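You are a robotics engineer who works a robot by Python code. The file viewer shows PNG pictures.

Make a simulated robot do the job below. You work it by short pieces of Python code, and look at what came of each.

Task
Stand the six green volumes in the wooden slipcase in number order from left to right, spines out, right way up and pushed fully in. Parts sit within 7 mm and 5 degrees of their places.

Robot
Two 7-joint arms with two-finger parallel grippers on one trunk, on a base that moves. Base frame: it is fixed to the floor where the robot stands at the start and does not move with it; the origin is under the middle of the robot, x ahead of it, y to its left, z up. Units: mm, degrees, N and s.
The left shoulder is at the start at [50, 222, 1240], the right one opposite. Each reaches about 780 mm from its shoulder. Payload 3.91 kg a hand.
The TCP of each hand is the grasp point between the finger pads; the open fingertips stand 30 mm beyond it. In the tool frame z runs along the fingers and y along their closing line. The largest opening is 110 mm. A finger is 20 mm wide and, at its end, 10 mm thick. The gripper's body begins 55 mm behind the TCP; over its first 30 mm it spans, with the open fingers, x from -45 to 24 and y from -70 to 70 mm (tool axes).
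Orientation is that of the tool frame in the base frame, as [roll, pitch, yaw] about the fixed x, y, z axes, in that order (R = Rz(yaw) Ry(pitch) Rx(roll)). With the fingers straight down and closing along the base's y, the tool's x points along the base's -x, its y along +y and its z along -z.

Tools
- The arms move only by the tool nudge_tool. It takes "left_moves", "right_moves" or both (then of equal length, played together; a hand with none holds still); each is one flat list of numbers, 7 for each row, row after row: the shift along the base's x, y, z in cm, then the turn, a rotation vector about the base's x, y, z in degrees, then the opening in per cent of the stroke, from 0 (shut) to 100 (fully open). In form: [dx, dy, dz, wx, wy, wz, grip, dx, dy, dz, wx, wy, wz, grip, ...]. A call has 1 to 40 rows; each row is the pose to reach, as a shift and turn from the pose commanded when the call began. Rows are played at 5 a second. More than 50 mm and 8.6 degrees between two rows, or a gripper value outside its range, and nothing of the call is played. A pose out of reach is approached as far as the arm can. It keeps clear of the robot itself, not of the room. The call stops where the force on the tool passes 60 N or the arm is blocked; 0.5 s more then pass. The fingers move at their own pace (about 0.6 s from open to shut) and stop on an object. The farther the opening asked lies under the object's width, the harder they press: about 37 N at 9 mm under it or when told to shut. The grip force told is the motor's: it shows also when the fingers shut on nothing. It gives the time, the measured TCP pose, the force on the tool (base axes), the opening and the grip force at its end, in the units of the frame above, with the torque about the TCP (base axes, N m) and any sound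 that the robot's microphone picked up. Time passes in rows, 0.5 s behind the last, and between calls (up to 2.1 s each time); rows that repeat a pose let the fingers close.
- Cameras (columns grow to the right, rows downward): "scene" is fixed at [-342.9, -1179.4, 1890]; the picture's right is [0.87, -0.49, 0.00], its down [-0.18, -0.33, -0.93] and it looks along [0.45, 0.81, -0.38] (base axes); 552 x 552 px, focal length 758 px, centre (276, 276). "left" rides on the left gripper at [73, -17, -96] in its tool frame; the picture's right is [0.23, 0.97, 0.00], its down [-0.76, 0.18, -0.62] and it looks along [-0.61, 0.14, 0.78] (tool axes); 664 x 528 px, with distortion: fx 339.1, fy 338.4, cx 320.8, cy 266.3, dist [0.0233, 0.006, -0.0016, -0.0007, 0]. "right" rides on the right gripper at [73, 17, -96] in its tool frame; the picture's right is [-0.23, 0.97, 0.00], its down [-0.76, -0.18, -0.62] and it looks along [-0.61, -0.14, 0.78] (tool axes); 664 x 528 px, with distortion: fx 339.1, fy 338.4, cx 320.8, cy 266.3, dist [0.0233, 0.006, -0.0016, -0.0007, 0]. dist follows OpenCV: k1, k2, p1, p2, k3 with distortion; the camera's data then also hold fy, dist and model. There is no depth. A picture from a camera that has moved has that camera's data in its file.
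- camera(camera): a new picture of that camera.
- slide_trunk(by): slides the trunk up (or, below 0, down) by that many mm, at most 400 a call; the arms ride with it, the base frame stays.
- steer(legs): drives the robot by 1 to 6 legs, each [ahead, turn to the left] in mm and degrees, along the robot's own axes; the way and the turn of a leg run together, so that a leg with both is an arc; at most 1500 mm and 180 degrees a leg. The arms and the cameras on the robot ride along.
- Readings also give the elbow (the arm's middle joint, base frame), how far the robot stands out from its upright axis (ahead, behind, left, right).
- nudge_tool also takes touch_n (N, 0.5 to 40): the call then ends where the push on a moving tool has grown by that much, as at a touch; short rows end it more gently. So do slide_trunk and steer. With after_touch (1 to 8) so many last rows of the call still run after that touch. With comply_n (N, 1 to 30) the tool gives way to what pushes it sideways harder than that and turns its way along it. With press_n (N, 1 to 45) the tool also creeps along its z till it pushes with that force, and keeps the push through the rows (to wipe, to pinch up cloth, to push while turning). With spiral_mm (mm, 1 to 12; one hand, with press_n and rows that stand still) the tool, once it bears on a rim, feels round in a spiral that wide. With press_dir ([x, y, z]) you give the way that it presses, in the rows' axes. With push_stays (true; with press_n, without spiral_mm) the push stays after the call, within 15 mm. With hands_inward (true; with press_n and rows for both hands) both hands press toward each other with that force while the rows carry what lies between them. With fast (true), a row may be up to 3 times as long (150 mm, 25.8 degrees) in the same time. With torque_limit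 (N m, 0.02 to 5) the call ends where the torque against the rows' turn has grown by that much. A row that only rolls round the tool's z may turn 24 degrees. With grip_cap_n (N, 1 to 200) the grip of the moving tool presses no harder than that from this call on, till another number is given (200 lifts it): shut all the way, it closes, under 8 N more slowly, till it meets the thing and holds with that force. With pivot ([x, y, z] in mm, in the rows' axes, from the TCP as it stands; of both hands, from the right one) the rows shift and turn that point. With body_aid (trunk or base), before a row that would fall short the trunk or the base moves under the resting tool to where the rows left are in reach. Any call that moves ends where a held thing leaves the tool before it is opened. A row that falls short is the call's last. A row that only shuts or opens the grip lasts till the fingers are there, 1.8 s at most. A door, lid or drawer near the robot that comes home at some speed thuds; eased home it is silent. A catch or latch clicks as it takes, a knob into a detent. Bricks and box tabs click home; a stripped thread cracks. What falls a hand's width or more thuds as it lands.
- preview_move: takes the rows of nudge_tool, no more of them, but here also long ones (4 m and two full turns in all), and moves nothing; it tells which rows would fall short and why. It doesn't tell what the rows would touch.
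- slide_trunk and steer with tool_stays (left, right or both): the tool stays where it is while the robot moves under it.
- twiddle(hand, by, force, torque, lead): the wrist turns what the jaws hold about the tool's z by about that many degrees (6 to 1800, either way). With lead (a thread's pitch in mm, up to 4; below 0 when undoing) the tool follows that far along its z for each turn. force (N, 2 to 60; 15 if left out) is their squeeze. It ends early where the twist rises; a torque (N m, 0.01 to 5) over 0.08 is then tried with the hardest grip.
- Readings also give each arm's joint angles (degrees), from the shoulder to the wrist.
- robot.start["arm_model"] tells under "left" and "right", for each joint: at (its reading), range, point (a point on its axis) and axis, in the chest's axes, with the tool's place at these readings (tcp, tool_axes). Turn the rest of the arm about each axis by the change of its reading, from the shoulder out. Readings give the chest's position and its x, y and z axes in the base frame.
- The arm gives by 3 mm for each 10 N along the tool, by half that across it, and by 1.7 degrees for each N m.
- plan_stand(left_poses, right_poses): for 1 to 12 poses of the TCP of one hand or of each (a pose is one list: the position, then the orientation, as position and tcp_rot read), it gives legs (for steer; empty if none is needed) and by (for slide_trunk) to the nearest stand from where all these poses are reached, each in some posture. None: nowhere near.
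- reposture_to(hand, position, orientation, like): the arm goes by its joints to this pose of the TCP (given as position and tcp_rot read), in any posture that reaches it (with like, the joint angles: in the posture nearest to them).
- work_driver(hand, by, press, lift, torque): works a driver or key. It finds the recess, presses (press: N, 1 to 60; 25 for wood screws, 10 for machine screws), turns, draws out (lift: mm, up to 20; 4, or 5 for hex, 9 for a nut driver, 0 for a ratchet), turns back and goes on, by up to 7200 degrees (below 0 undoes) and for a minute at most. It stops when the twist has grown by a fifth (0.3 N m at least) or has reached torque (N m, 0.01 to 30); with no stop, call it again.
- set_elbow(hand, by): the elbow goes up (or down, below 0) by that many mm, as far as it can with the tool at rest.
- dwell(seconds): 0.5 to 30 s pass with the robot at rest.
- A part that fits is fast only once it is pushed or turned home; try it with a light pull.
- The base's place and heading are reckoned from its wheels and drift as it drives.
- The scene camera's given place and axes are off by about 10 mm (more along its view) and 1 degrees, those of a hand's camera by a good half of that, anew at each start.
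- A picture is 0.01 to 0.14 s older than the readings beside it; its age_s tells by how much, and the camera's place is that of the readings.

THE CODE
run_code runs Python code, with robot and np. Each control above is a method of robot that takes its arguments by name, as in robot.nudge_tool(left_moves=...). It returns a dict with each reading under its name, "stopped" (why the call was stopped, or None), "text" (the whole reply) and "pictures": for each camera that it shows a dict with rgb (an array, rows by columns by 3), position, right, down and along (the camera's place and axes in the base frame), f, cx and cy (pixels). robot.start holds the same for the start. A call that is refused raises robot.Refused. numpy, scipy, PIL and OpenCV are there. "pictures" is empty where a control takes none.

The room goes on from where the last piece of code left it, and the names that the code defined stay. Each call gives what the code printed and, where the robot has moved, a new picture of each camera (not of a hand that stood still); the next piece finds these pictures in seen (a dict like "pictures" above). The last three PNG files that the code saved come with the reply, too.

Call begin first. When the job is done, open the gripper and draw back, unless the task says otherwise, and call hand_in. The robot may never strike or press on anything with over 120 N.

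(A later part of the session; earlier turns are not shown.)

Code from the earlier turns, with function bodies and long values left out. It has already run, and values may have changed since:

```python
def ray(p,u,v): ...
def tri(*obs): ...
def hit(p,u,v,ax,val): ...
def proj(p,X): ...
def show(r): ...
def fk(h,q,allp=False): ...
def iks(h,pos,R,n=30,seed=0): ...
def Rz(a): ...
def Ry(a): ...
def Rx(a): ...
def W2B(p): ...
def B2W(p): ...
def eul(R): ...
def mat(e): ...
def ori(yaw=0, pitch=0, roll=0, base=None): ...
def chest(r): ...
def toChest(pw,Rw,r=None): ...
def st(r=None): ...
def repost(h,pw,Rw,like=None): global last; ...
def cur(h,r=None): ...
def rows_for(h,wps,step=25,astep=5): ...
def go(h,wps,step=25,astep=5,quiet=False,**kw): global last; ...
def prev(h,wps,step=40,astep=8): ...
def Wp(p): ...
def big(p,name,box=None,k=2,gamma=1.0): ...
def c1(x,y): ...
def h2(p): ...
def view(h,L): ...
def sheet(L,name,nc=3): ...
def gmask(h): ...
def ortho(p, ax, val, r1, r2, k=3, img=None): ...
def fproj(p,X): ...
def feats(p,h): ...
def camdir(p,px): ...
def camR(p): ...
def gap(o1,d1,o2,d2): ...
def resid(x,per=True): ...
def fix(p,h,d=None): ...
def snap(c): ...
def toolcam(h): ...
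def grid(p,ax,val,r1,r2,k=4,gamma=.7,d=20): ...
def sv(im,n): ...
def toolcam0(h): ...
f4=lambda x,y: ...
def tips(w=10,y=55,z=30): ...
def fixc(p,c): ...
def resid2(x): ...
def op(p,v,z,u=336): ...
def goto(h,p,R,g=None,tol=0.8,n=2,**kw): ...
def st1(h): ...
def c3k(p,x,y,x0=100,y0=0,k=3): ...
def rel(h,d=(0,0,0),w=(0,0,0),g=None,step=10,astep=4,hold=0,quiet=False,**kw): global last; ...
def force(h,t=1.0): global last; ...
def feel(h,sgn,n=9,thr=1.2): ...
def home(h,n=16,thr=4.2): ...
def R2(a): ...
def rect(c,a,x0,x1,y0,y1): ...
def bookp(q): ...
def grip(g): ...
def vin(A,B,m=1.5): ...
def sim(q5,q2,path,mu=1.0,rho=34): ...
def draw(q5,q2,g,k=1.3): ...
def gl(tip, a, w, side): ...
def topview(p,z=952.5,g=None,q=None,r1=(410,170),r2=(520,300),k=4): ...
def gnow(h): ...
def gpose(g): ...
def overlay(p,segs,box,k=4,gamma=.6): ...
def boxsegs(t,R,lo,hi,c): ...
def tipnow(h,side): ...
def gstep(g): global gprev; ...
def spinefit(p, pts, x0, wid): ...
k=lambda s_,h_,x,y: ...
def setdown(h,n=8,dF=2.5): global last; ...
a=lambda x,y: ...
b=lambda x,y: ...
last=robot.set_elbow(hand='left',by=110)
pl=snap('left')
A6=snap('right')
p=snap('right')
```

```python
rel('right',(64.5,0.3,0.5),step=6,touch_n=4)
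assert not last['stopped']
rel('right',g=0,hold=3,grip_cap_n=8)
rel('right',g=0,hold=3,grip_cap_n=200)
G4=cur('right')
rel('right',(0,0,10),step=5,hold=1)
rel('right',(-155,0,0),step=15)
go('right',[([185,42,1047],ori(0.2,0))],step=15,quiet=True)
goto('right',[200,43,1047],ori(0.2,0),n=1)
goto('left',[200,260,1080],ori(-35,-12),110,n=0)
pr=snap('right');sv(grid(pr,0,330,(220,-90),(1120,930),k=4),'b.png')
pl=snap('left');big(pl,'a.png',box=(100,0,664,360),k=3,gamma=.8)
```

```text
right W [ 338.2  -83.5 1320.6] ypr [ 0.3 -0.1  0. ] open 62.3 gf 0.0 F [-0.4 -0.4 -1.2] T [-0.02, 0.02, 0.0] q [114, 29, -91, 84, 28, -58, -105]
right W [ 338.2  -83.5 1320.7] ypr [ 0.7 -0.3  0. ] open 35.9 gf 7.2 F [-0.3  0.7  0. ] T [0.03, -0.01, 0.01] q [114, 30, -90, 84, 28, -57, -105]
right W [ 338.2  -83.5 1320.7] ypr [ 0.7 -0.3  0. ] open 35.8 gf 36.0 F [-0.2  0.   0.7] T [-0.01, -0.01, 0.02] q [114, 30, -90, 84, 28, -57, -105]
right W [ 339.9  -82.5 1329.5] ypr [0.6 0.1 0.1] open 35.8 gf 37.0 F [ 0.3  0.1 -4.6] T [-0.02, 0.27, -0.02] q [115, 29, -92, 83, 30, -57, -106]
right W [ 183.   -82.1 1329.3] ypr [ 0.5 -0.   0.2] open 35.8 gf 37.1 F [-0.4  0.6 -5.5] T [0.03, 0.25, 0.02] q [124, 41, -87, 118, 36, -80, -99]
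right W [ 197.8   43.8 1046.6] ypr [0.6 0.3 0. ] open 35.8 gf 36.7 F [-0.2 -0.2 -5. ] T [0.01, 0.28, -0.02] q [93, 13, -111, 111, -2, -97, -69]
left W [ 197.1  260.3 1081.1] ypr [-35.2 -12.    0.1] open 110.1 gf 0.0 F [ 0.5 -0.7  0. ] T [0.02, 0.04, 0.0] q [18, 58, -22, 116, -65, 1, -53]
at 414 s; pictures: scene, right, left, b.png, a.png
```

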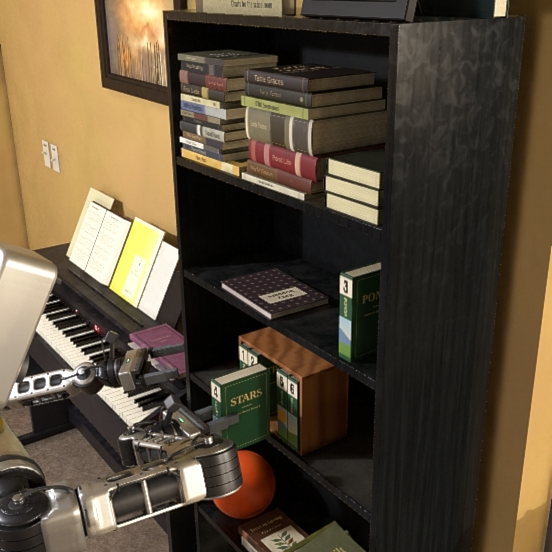

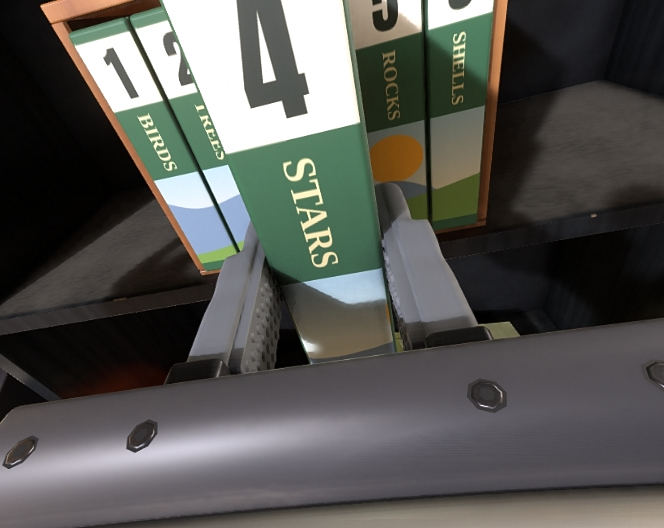

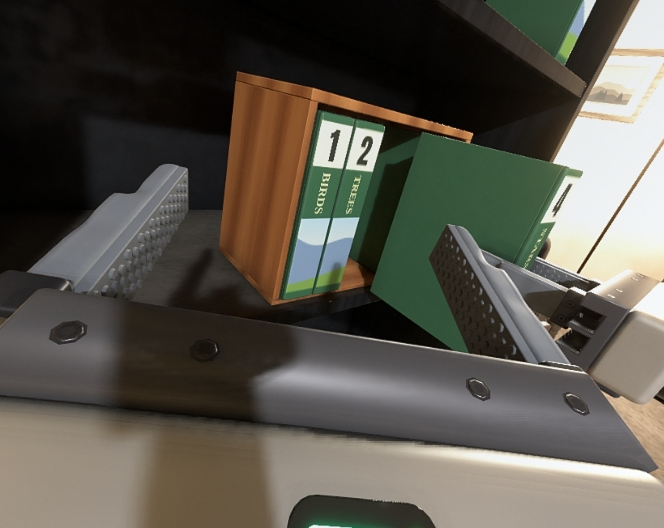

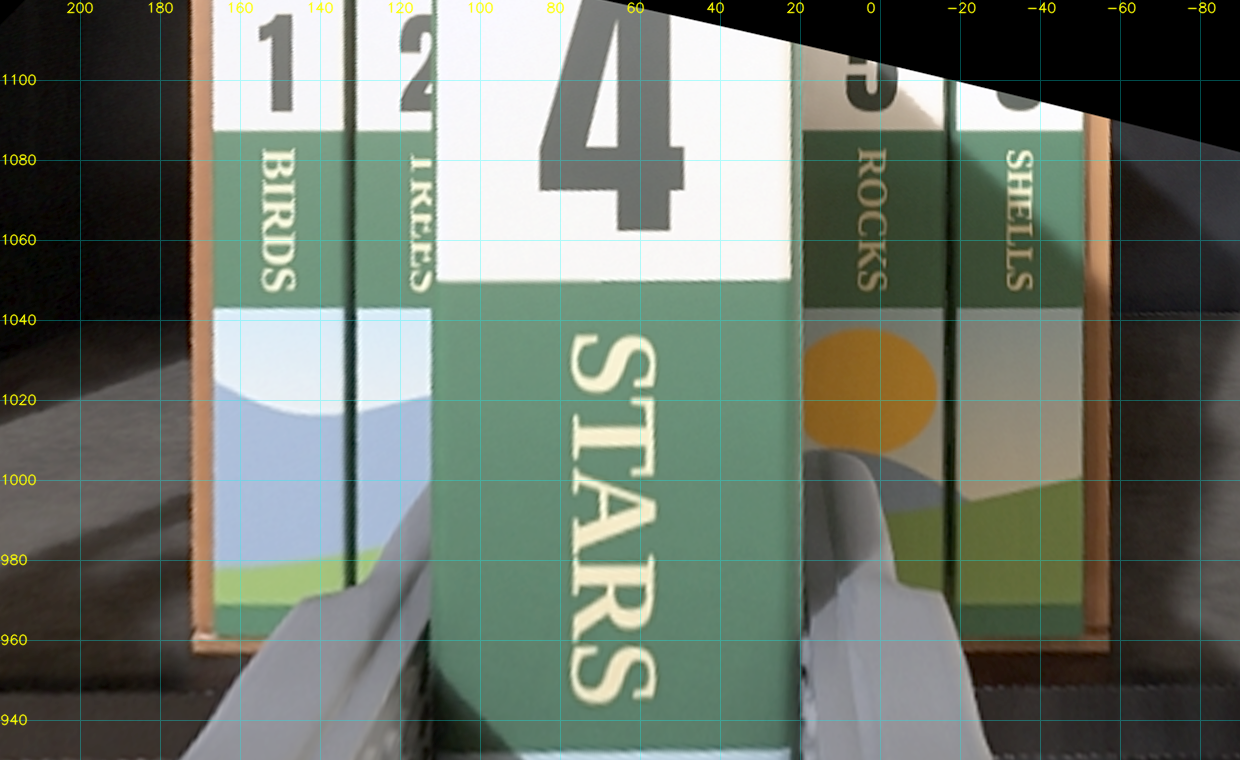

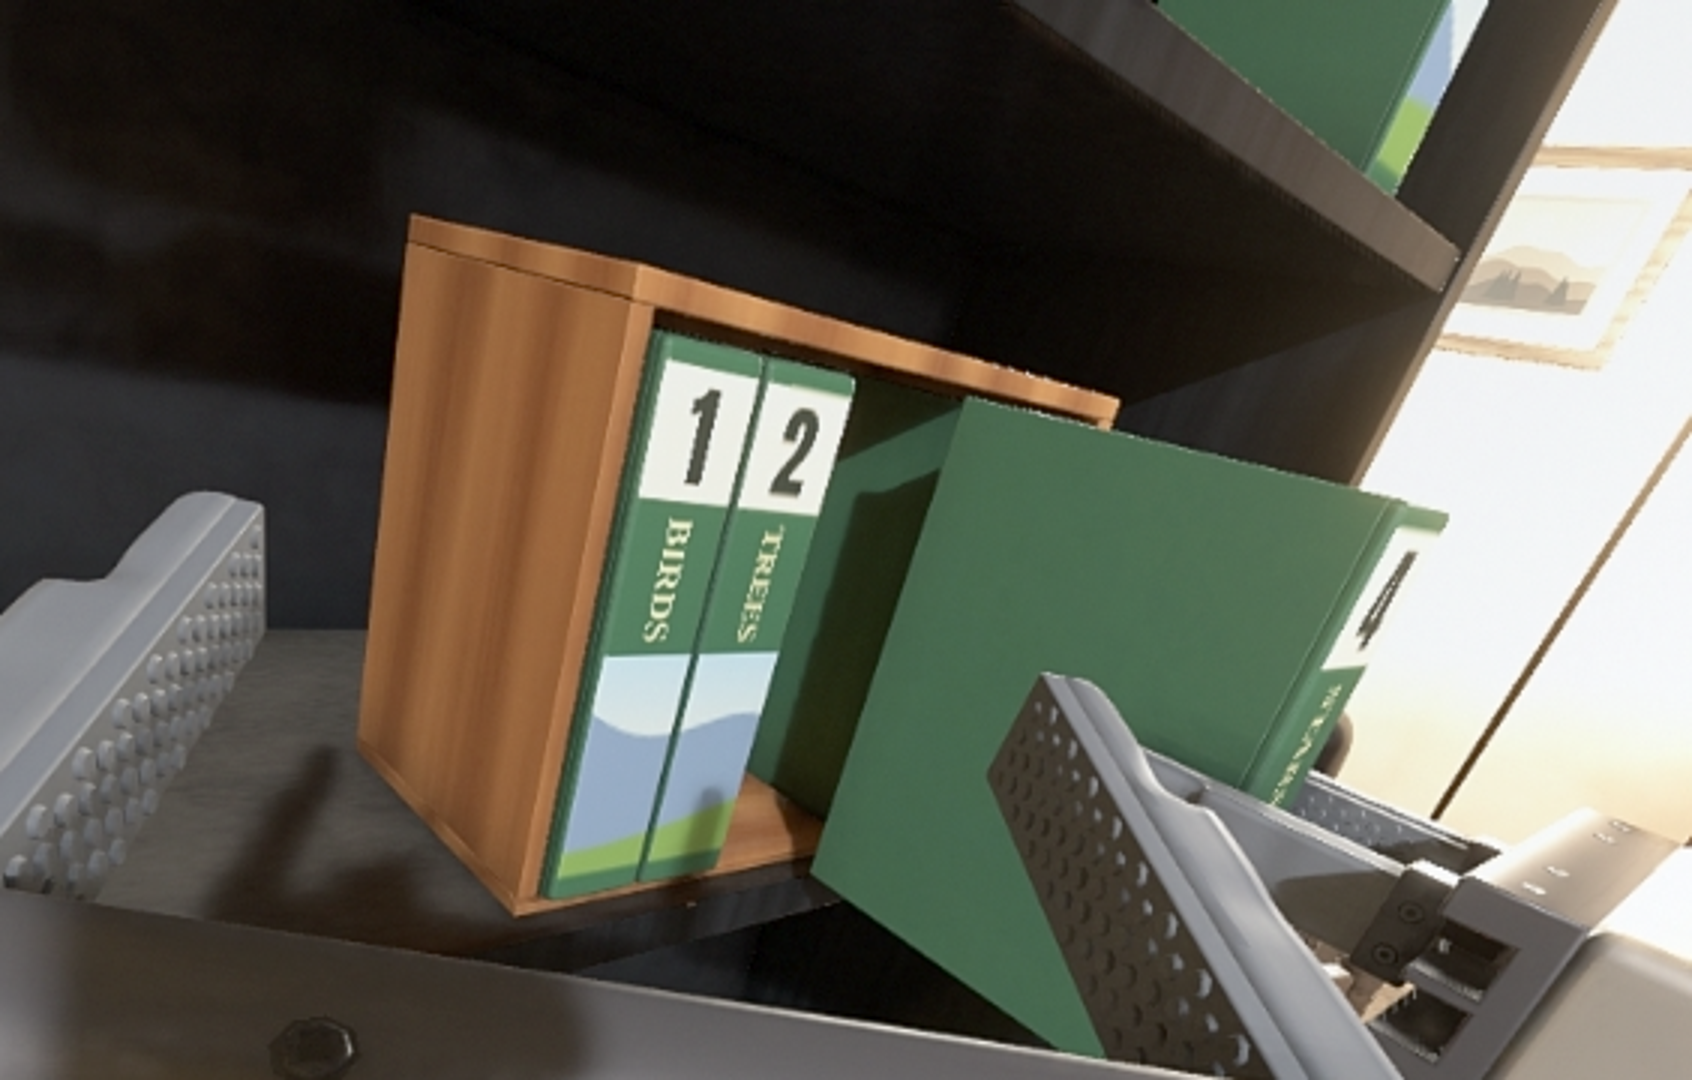

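```python
tf=hit(*c3k(pl,966,395),1,62);bf_=hit(*c3k(pl,810,874),1,62);ts=hit(*c3k(pl,1403,501),1,62)
v2t=hit(*c3k(pl,856,374),0,331);v2b=hit(*c3k(pl,716,867),0,331)
print(tf,bf_,ts,'vol2',v2t,v2b,'ceil',hit(*c3k(pl,655,307),0,337))
dz=3-((tf[2]-v2t[2])+(bf_[2]-v2b[2]))/2;print(dz)
assert abs(dz)<2.5
rel('right',(10,0,dz),w=(0,-.3,-.4),hold=1)
rel('right',(40,0,0),step=3,touch_n=3)
if not last['stopped']: rel('right',(46,0,0),step=4,touch_n=3)
pl=snap('left');big(pl,'a.png',box=(100,0,664,360),k=3,gamma=.8)
```

```text
[ 319.    62.  1127.7] [316.8  62.  959. ] [ 198.    62.  1128.5] vol2 [ 331.    98.7 1126.1] [331.   97.4 959.8] ceil [ 337.   169.4 1130. ]
2.599999999999909
Traceback (most recent call last):
  File "code65", line 6, in <module>
    assert abs(dz)<2.5
           ^^^^^^^^^^^
AssertionError
at 414 s; pictures: none, as the robot has not moved
```

```python
def face(pl,top,bot,H=166.2):
    vs=np.arange(-60,200,.25);e=[abs(hit(*c3k(pl,*top),1,v)[2]-hit(*c3k(pl,*bot),1,v)[2]-H) for v in vs];v=vs[int(np.argmin(e))]
    return hit(*c3k(pl,*top),1,v),hit(*c3k(pl,*bot),1,v)
tf,bf_=face(pl,(966,395),(810,874));print(tf,bf_)
dz=3-((tf[2]-v2t[2])+(bf_[2]-v2b[2]))/2;print(dz)
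assert abs(dz)<2.5
rel('right',(10,0,dz-.3),w=(0,-.3,-.4),hold=1)
rel('right',(40,0,0),step=3,touch_n=3)
if not last['stopped']: rel('right',(46,0,0),step=4,touch_n=3)
pl=snap('left');big(pl,'a.png',box=(100,0,664,360),k=3,gamma=.8)
```

```text
[ 316.    66.  1127.7] [313.9  66.  961.5]
1.349999999999909
right W [ 208.6   43.2 1047.4] ypr [-0.1  0.   0.1] open 35.8 gf 37.2 F [-0.8  0.1 -4.9] T [0.0, 0.23, 0.0] q [93, 13, -111, 109, -2, -96, -70]
right W [ 247.7   41.3 1046.8] ypr [0.  0.  0.1] open 35.8 gf 36.7 F [ 0.9  0.1 -4.7] T [-0.0, 0.27, -0.02] q [93, 13, -112, 101, -1, -88, -69]
right W [ 293.5   41.5 1047.7] ypr [ 0.  0. -0.] open 35.8 gf 36.6 F [ 0.2  0.2 -4.3] T [0.02, 0.24, 0.03] q [93, 11, -111, 90, -1, -79, -69]
at 421 s; pictures: scene, right, a.png
```

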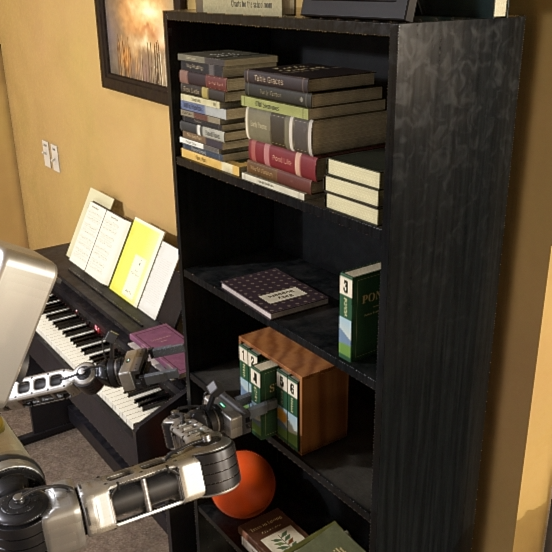

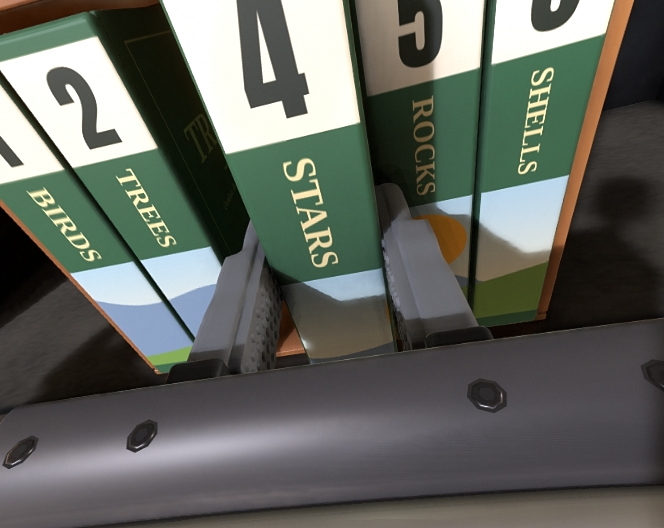

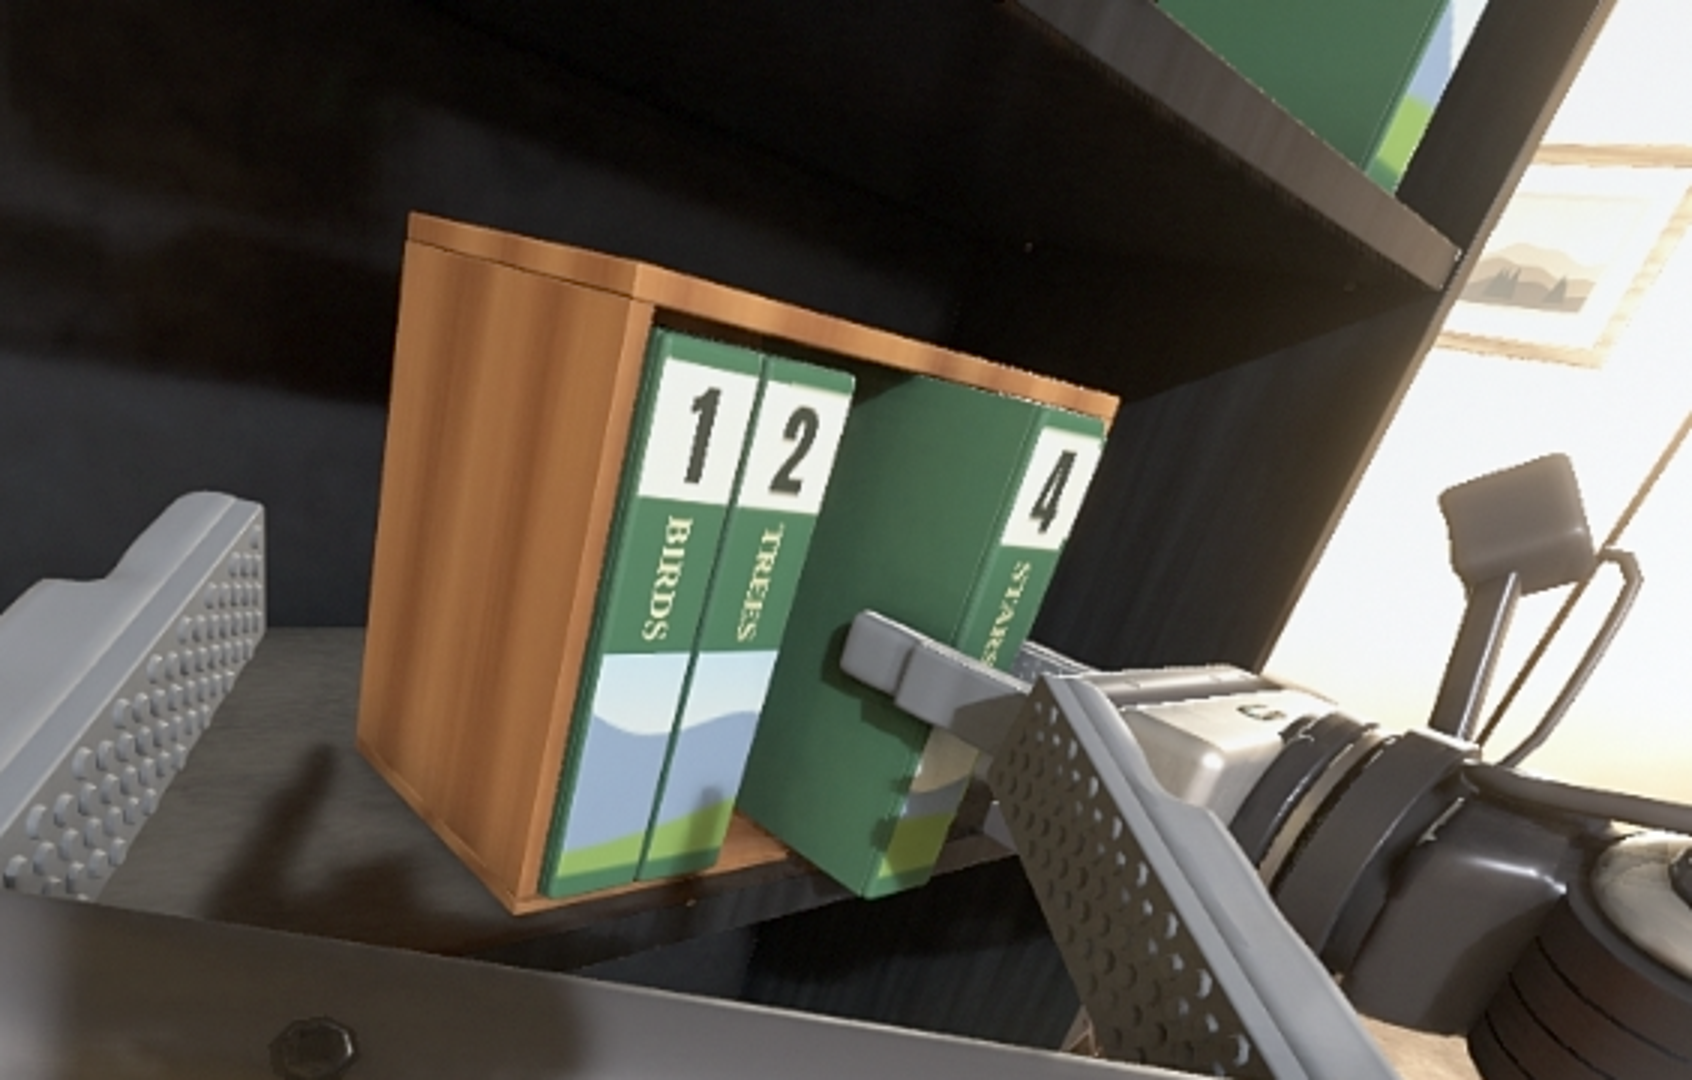

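```python
rel('right',(2,-1,-1),hold=3)
ok=feel('right',-1,thr=3.2);print(ok)
ok=ok and setdown('right',n=7,dF=2.5);print(ok)
if ok:
    rel('right',g=48,hold=2)
    rel('right',(-55,0,0),step=8)
    goto('right',[247,37,1015],ori(0,0),0,n=1)
    rel('right',(44,0,0),step=3,touch_n=6.5)
    if not last['stopped']:
        rel('right',(3,0,0),step=1,hold=2)
        print(home('right',10,thr=5.5))
pl=snap('left');big(pl,'a.png',box=(100,0,664,360),k=3,gamma=.8)
```

```text
right W [ 295.9   40.8 1047.7] ypr [0.1 0.  0. ] open 35.8 gf 36.5 F [ 0.4  0.3 -5. ] T [0.03, 0.26, -0.01] q [93, 11, -111, 90, -2, -79, -69]
right W [ 295.2   38.7 1047. ] ypr [-0.1  0.   0.1] open 35.8 gf 36.9 F [ 0.1  0.2 -5.3] T [-0.02, 0.22, -0.02] q [93, 12, -111, 90, -2, -79, -69]
right W [ 295.    37.9 1045.1] ypr [0.  0.1 0. ] open 35.8 gf 36.3 F [-0.6  0.7 -4.9] T [-0.02, 0.31, 0.06] q [93, 12, -111, 90, -2, -79, -69]
right W [ 295.8   38.9 1046.5] ypr [0.1 0.1 0. ] open 35.8 gf 36.6 F [-0.7  1.4 -5.6] T [-0.03, 0.28, 0.09] q [93, 12, -111, 90, -2, -78, -69]
right W [ 295.9   38.8 1046.9] ypr [0.2 0.2 0.1] open 35.8 gf 36.4 F [ 0.5  2.2 -5.4] T [-0.03, 0.3, 0.16] q [93, 12, -111, 90, -2, -78, -69]
right W [ 297.2   38.5 1047.2] ypr [ 0.3  0.  -0. ] open 35.8 gf 36.0 F [-0.6  4.  -5. ] T [-0.07, 0.33, 0.17] q [93, 12, -111, 90, -2, -78, -69]
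True
F0 -5.4
right W [ 297.1   38.5 1046.8] ypr [ 0.3 -0.2  0. ] open 35.8 gf 36.6 F [ 0.4  4.4 -2.5] T [-0.07, 0.28, 0.18] q [93, 12, -111, 90, -2, -78, -69]
True
right W [ 297.4   38.5 1046.7] ypr [-0.1 -0.5 -0. ] open 47.7 gf 0.1 F [ 0.2  0.5 -0.2] T [-0.01, -0.01, 0.01] q [92, 12, -111, 90, -2, -79, -69]
right W [ 240.1   35.5 1045.4] ypr [-0.2 -0.4  0. ] open 47.7 gf 0.0 F [ 0.   1.1 -0.3] T [0.0, 0.0, 0.01] q [92, 14, -111, 103, -3, -90, -70]
right W [ 246.9   35.1 1014.8] ypr [ 0.2  0.3 -0.1] open 0.1 gf 26.8 F [ 0.6  0.2 -0.1] T [-0.01, 0.02, -0.03] q [89, 13, -113, 100, -6, -88, -67]
right W [ 290.9   34.6 1013.2] ypr [-0.3  0.1 -0.1] open 0.1 gf 26.8 F [-1.9 -0.9  1. ] T [0.02, -0.04, -0.01] q [90, 11, -113, 89, -5, -80, -66]
right W [ 294.    35.2 1014.3] ypr [-0.3  0.1 -0.1] open 0.1 gf 26.7 F [-0.4  0.1  0. ] T [-0.02, -0.01, 0.02] q [89, 11, -113, 89, -5, -79, -66]
[ 294.5   34.2 1012.6] [-2.8 -1.4 -0.7]
[ 295.3   33.5 1012.3] [-3.1  0.8  2. ]
[ 295.6   33.9 1012.7] [-1.5 -0.7 -0.5]
[ 297.    34.9 1013.4] [-0.5 -0.2 -0.6]
[ 297.6   35.  1013.9] [-2.1  0.8  0.4]
[ 297.7   34.9 1013.9] [-5.3 -0.2 -0.1]
[ 297.7   34.9 1013.9] [-7.9 -1.5  0.8]
True
at 448 s; pictures: scene, right, a.png
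```

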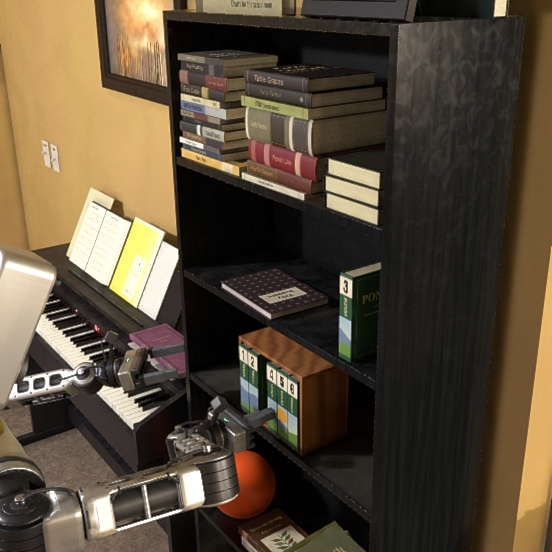

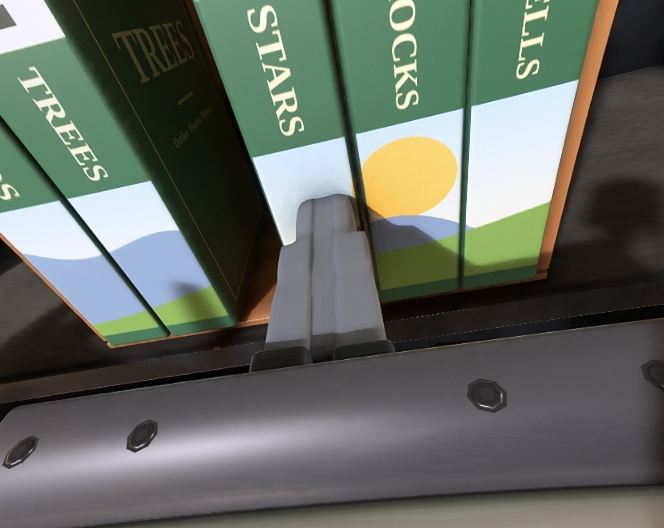

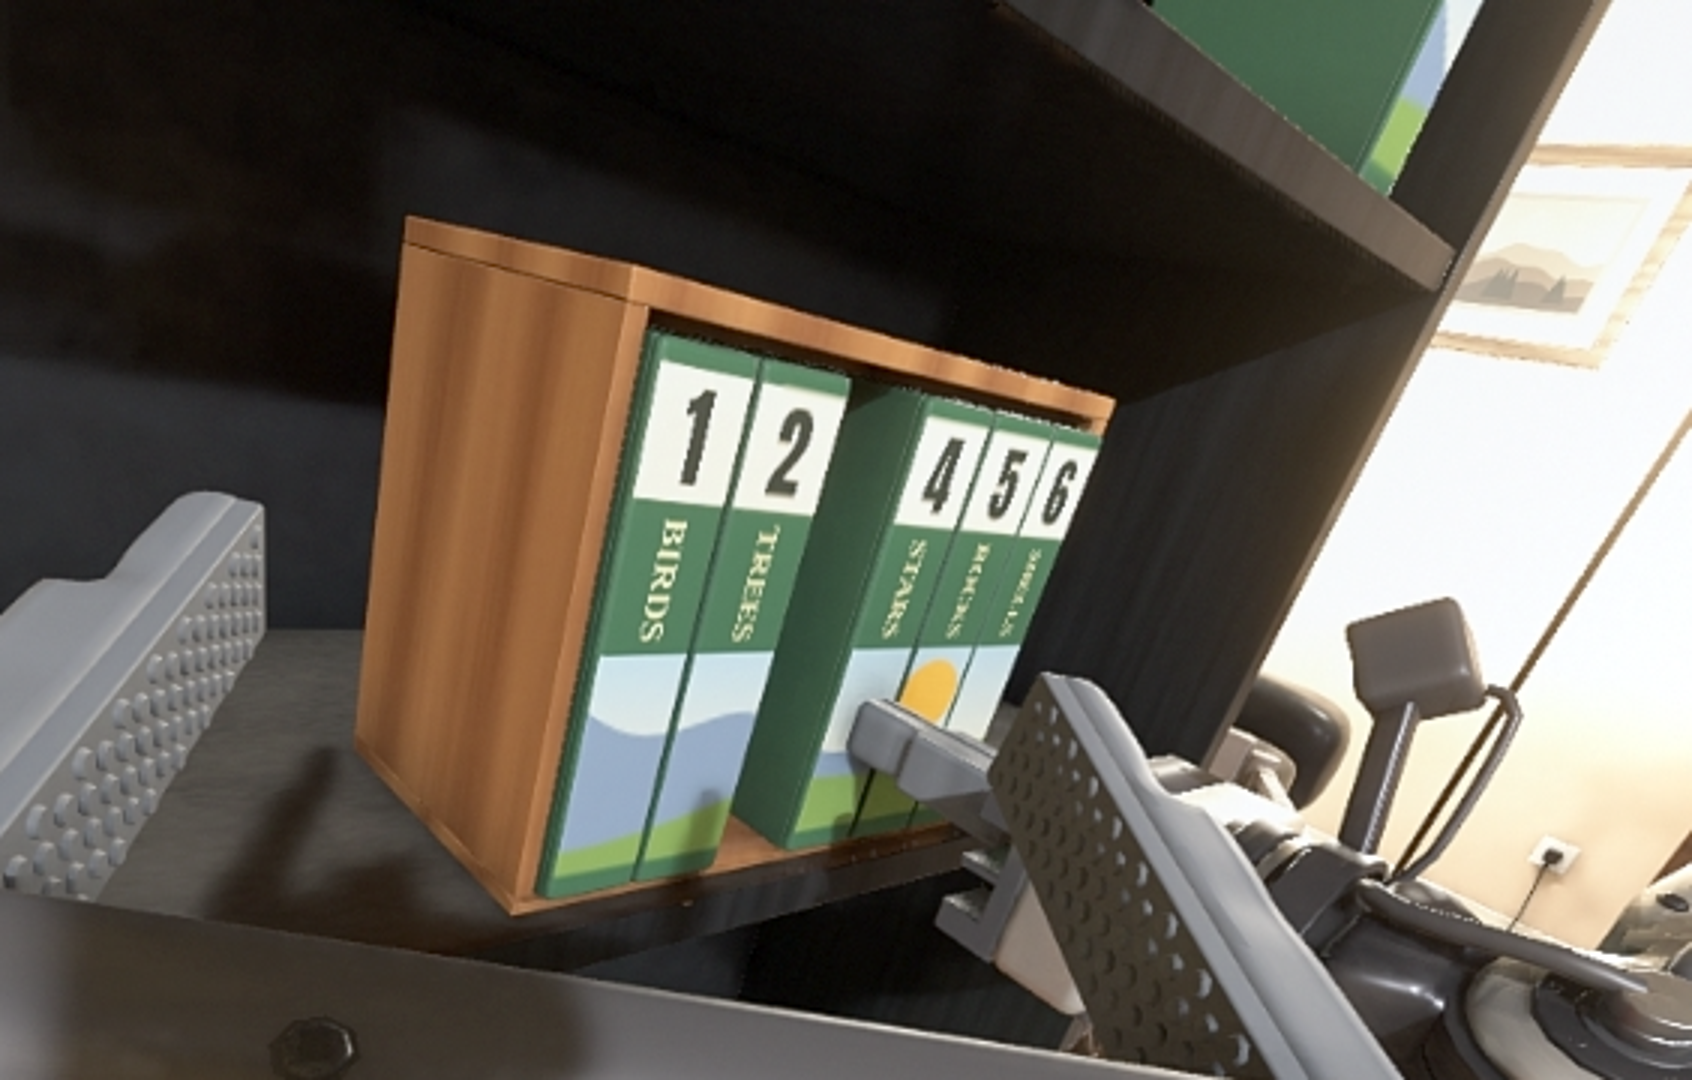

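```python
rel('right',(-50,0,0),step=12,quiet=True)
goto('right',[225,83,1047],ori(0,0),110,n=1)
A7=snap('right');print(A7['position']);sv(grid(A7,0,330,(180,-60),(1130,945),k=7,d=10),'a.png')
go('right',[([220,-191,1321],ori(0,0),62)],quiet=True)
goto('right',[275,-191.5,1321],ori(.5,0),62,n=1)
p=snap('right');sv(grid(p,0,333,(-100,-300),(1400,1210),k=5),'b.png')
```

```text
right W [ 225.7   83.3 1046. ] ypr [ 0.2  0.3 -0. ] open 109.6 gf 0.1 F [ 0.7 -0.2  1.3] T [-0.02, 0.0, -0.01] q [92, 6, -110, 99, 0, -93, -71]
[ 137.9   69.5 1113. ]
right W [ 273.  -192.2 1319.7] ypr [ 0.3  0.  -0.2] open 62.0 gf 0.0 F [ 0.2 -0.1  0.2] T [-0.0, -0.04, 0.01] q [122, 53, -96, 103, 34, -54, -108]
at 457 s; pictures: scene, right, a.png, b.png
```

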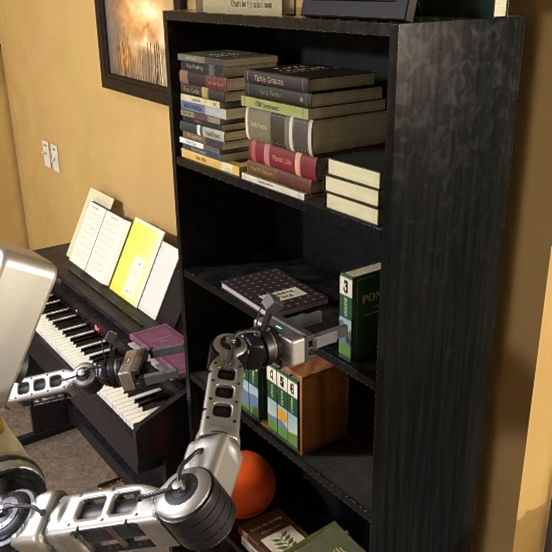

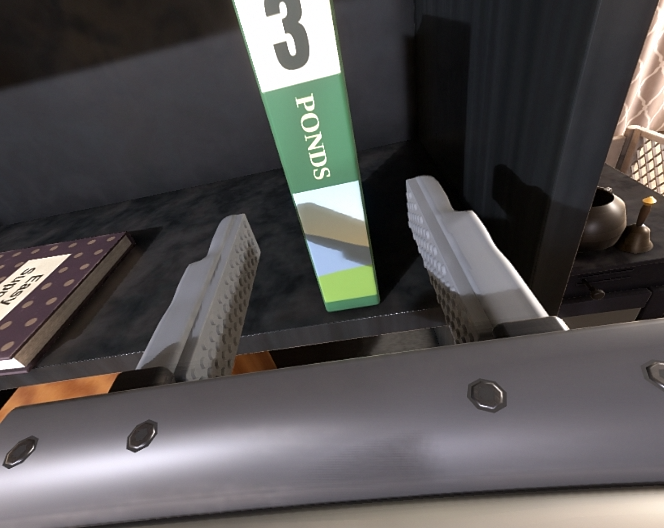

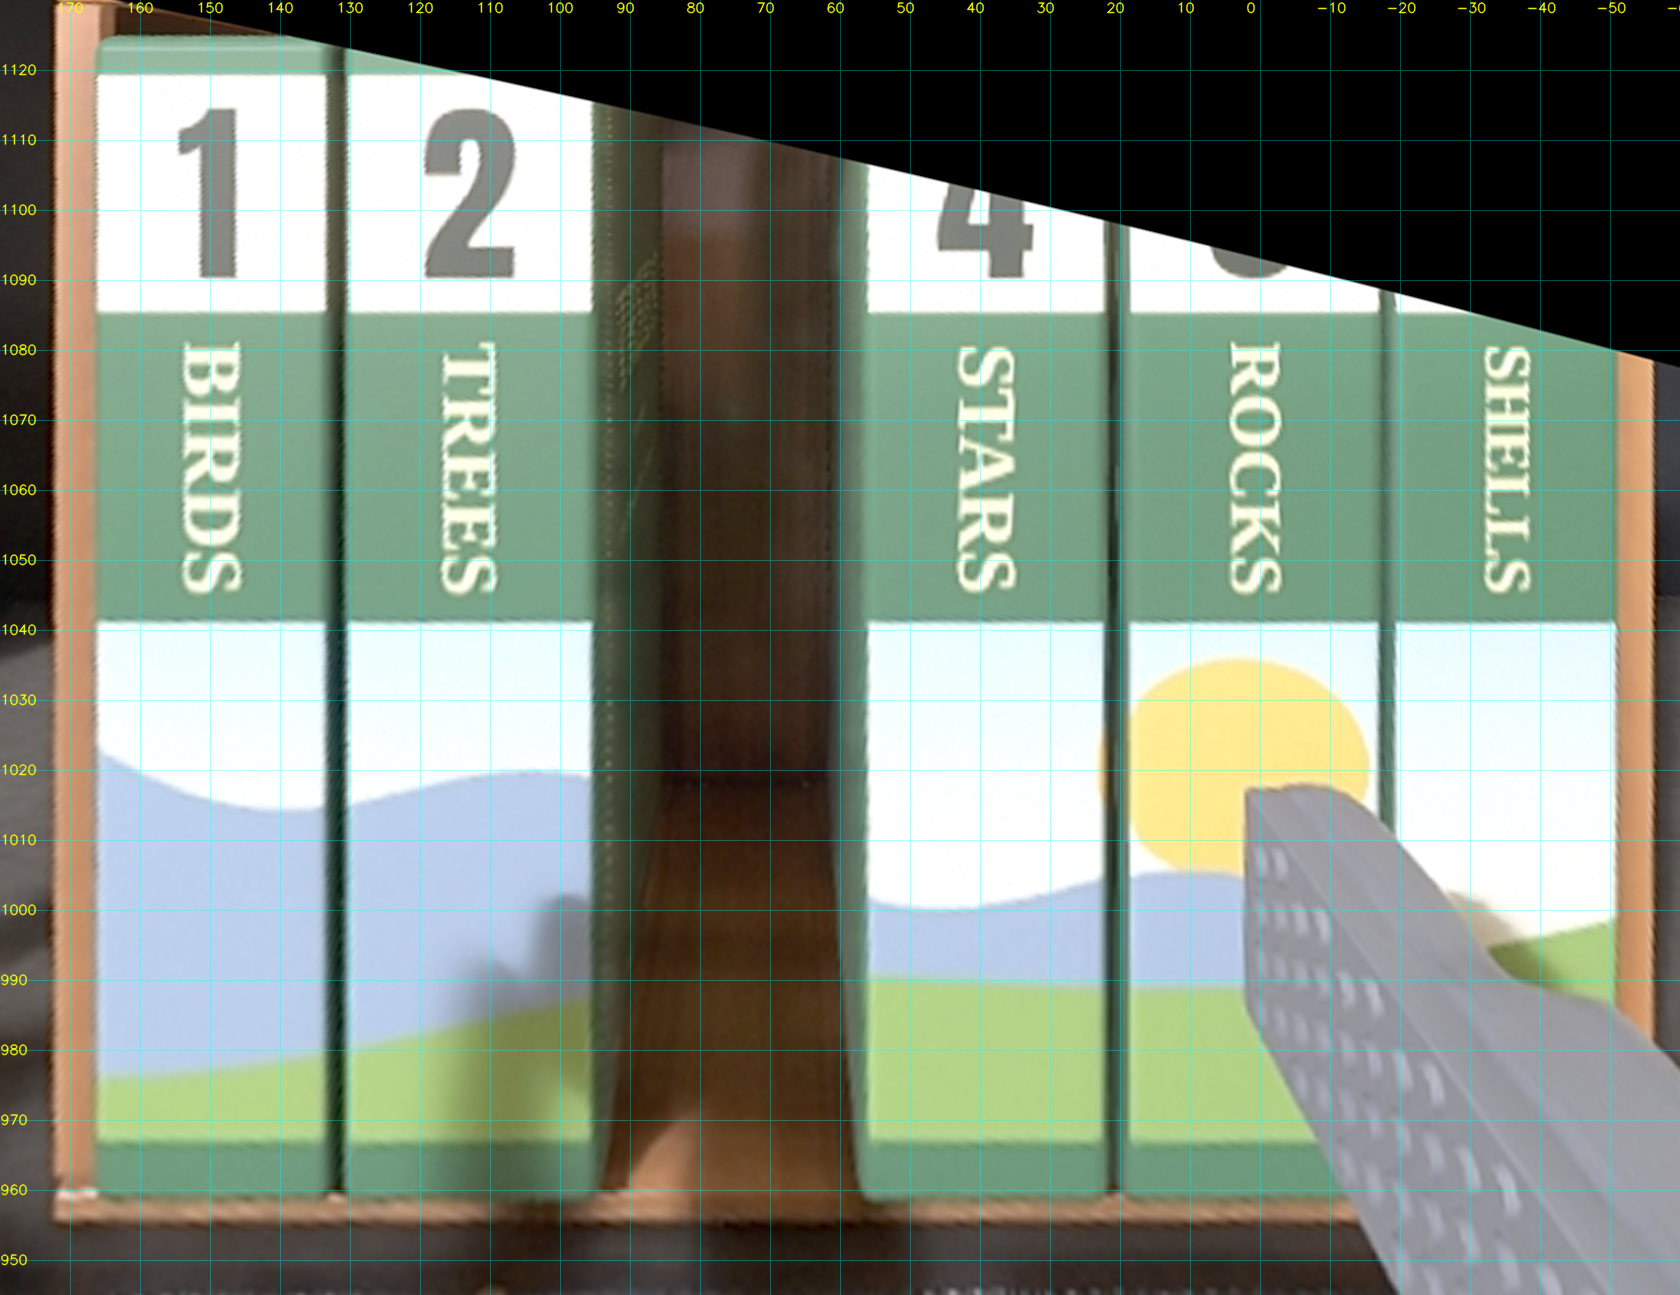

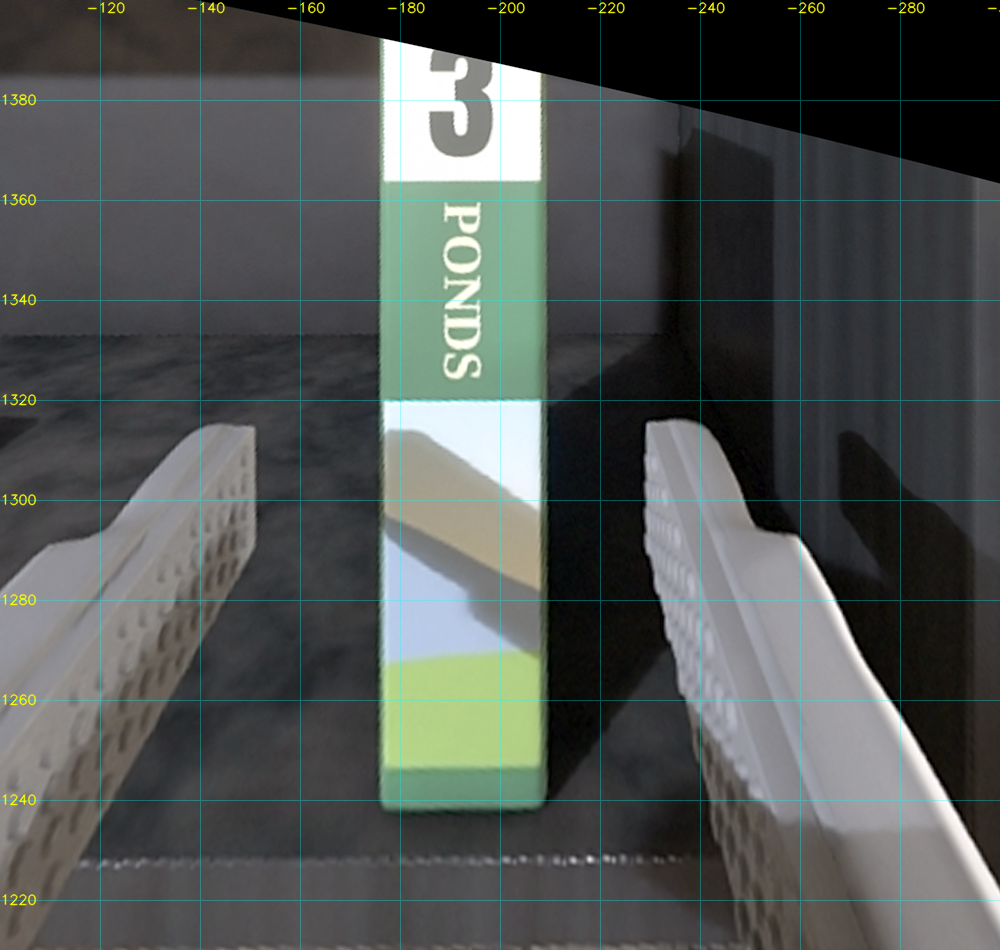

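```python
rel('right',(66,0.3,2.5),step=6,touch_n=4)
assert not last['stopped']
rel('right',g=0,hold=3,grip_cap_n=8)
rel('right',g=0,hold=3,grip_cap_n=200)
G3=cur('right')
rel('right',(0,0,10),step=5,hold=1)
rel('right',(-155,0,0),step=15)
go('right',[([185,75,1047],ori(0.1,0))],step=15,quiet=True)
goto('right',[200,75.8,1047],ori(0.1,0),n=1)
goto('left',[195,290,1080],ori(-35,-12),110,n=0)
pr=snap('right');st1('right');sv(grid(pr,0,330,(200,-70),(1120,930),k=6,d=10),'b.png')
pl=snap('left');big(pl,'a.png',box=(100,0,664,360),k=3,gamma=.8)
```

```text
right W [ 340.4 -192.  1321.4] ypr [ 0.4  0.1 -0.2] open 62.0 gf 0.0 F [-0.1  0.   0.5] T [-0.02, -0.01, -0.02] q [118, 44, -97, 86, 34, -45, -110]
right W [ 339.9 -191.5 1321.6] ypr [ 0.4  0.1 -0.2] open 33.9 gf 7.6 F [0.3 2.7 1. ] T [0.08, -0.02, 0.08] q [118, 44, -97, 86, 34, -45, -111]
right W [ 340.5 -191.8 1320.8] ypr [ 0.7  0.1 -0.2] open 33.7 gf 36.5 F [ 0.2  0.1 -0.2] T [0.02, -0.02, 0.03] q [118, 44, -97, 86, 34, -45, -111]
right W [ 341.1 -192.9 1331.9] ypr [ 0.6  0.6 -0.2] open 33.7 gf 36.3 F [ 0.   0.2 -4.1] T [-0.02, 0.27, 0.01] q [120, 43, -98, 85, 37, -44, -112]
right W [ 184.4 -194.5 1332. ] ypr [ 0.6  0.3 -0. ] open 33.7 gf 36.0 F [ 0.6  0.5 -4.2] T [-0.01, 0.24, 0.03] q [129, 62, -93, 121, 41, -64, -109]
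right W [ 197.8   76.9 1046.7] ypr [0.  0.2 0.2] open 33.7 gf 36.6 F [ 0.4  0.3 -4.5] T [0.01, 0.22, 0.02] q [95, 6, -112, 106, 2, -98, -68]
left W [ 195.3  290.7 1079.9] ypr [-34.8 -12.4   0.1] open 110.1 gf 0.1 F [ 0.8  0.  -0.9] T [0.0, 0.01, 0.01] q [10, 52, -8, 114, -63, 11, -58]
right W [ 197.7   77.2 1046.4] ypr [0.  0.1 0.2] open 33.7 gf 36.0 F [-0.  -0.4 -5. ] T [0.02, 0.27, 0.01] q [94, 6, -112, 105, 2, -99, -68]
at 476 s; pictures: scene, right, left, b.png, a.png
```

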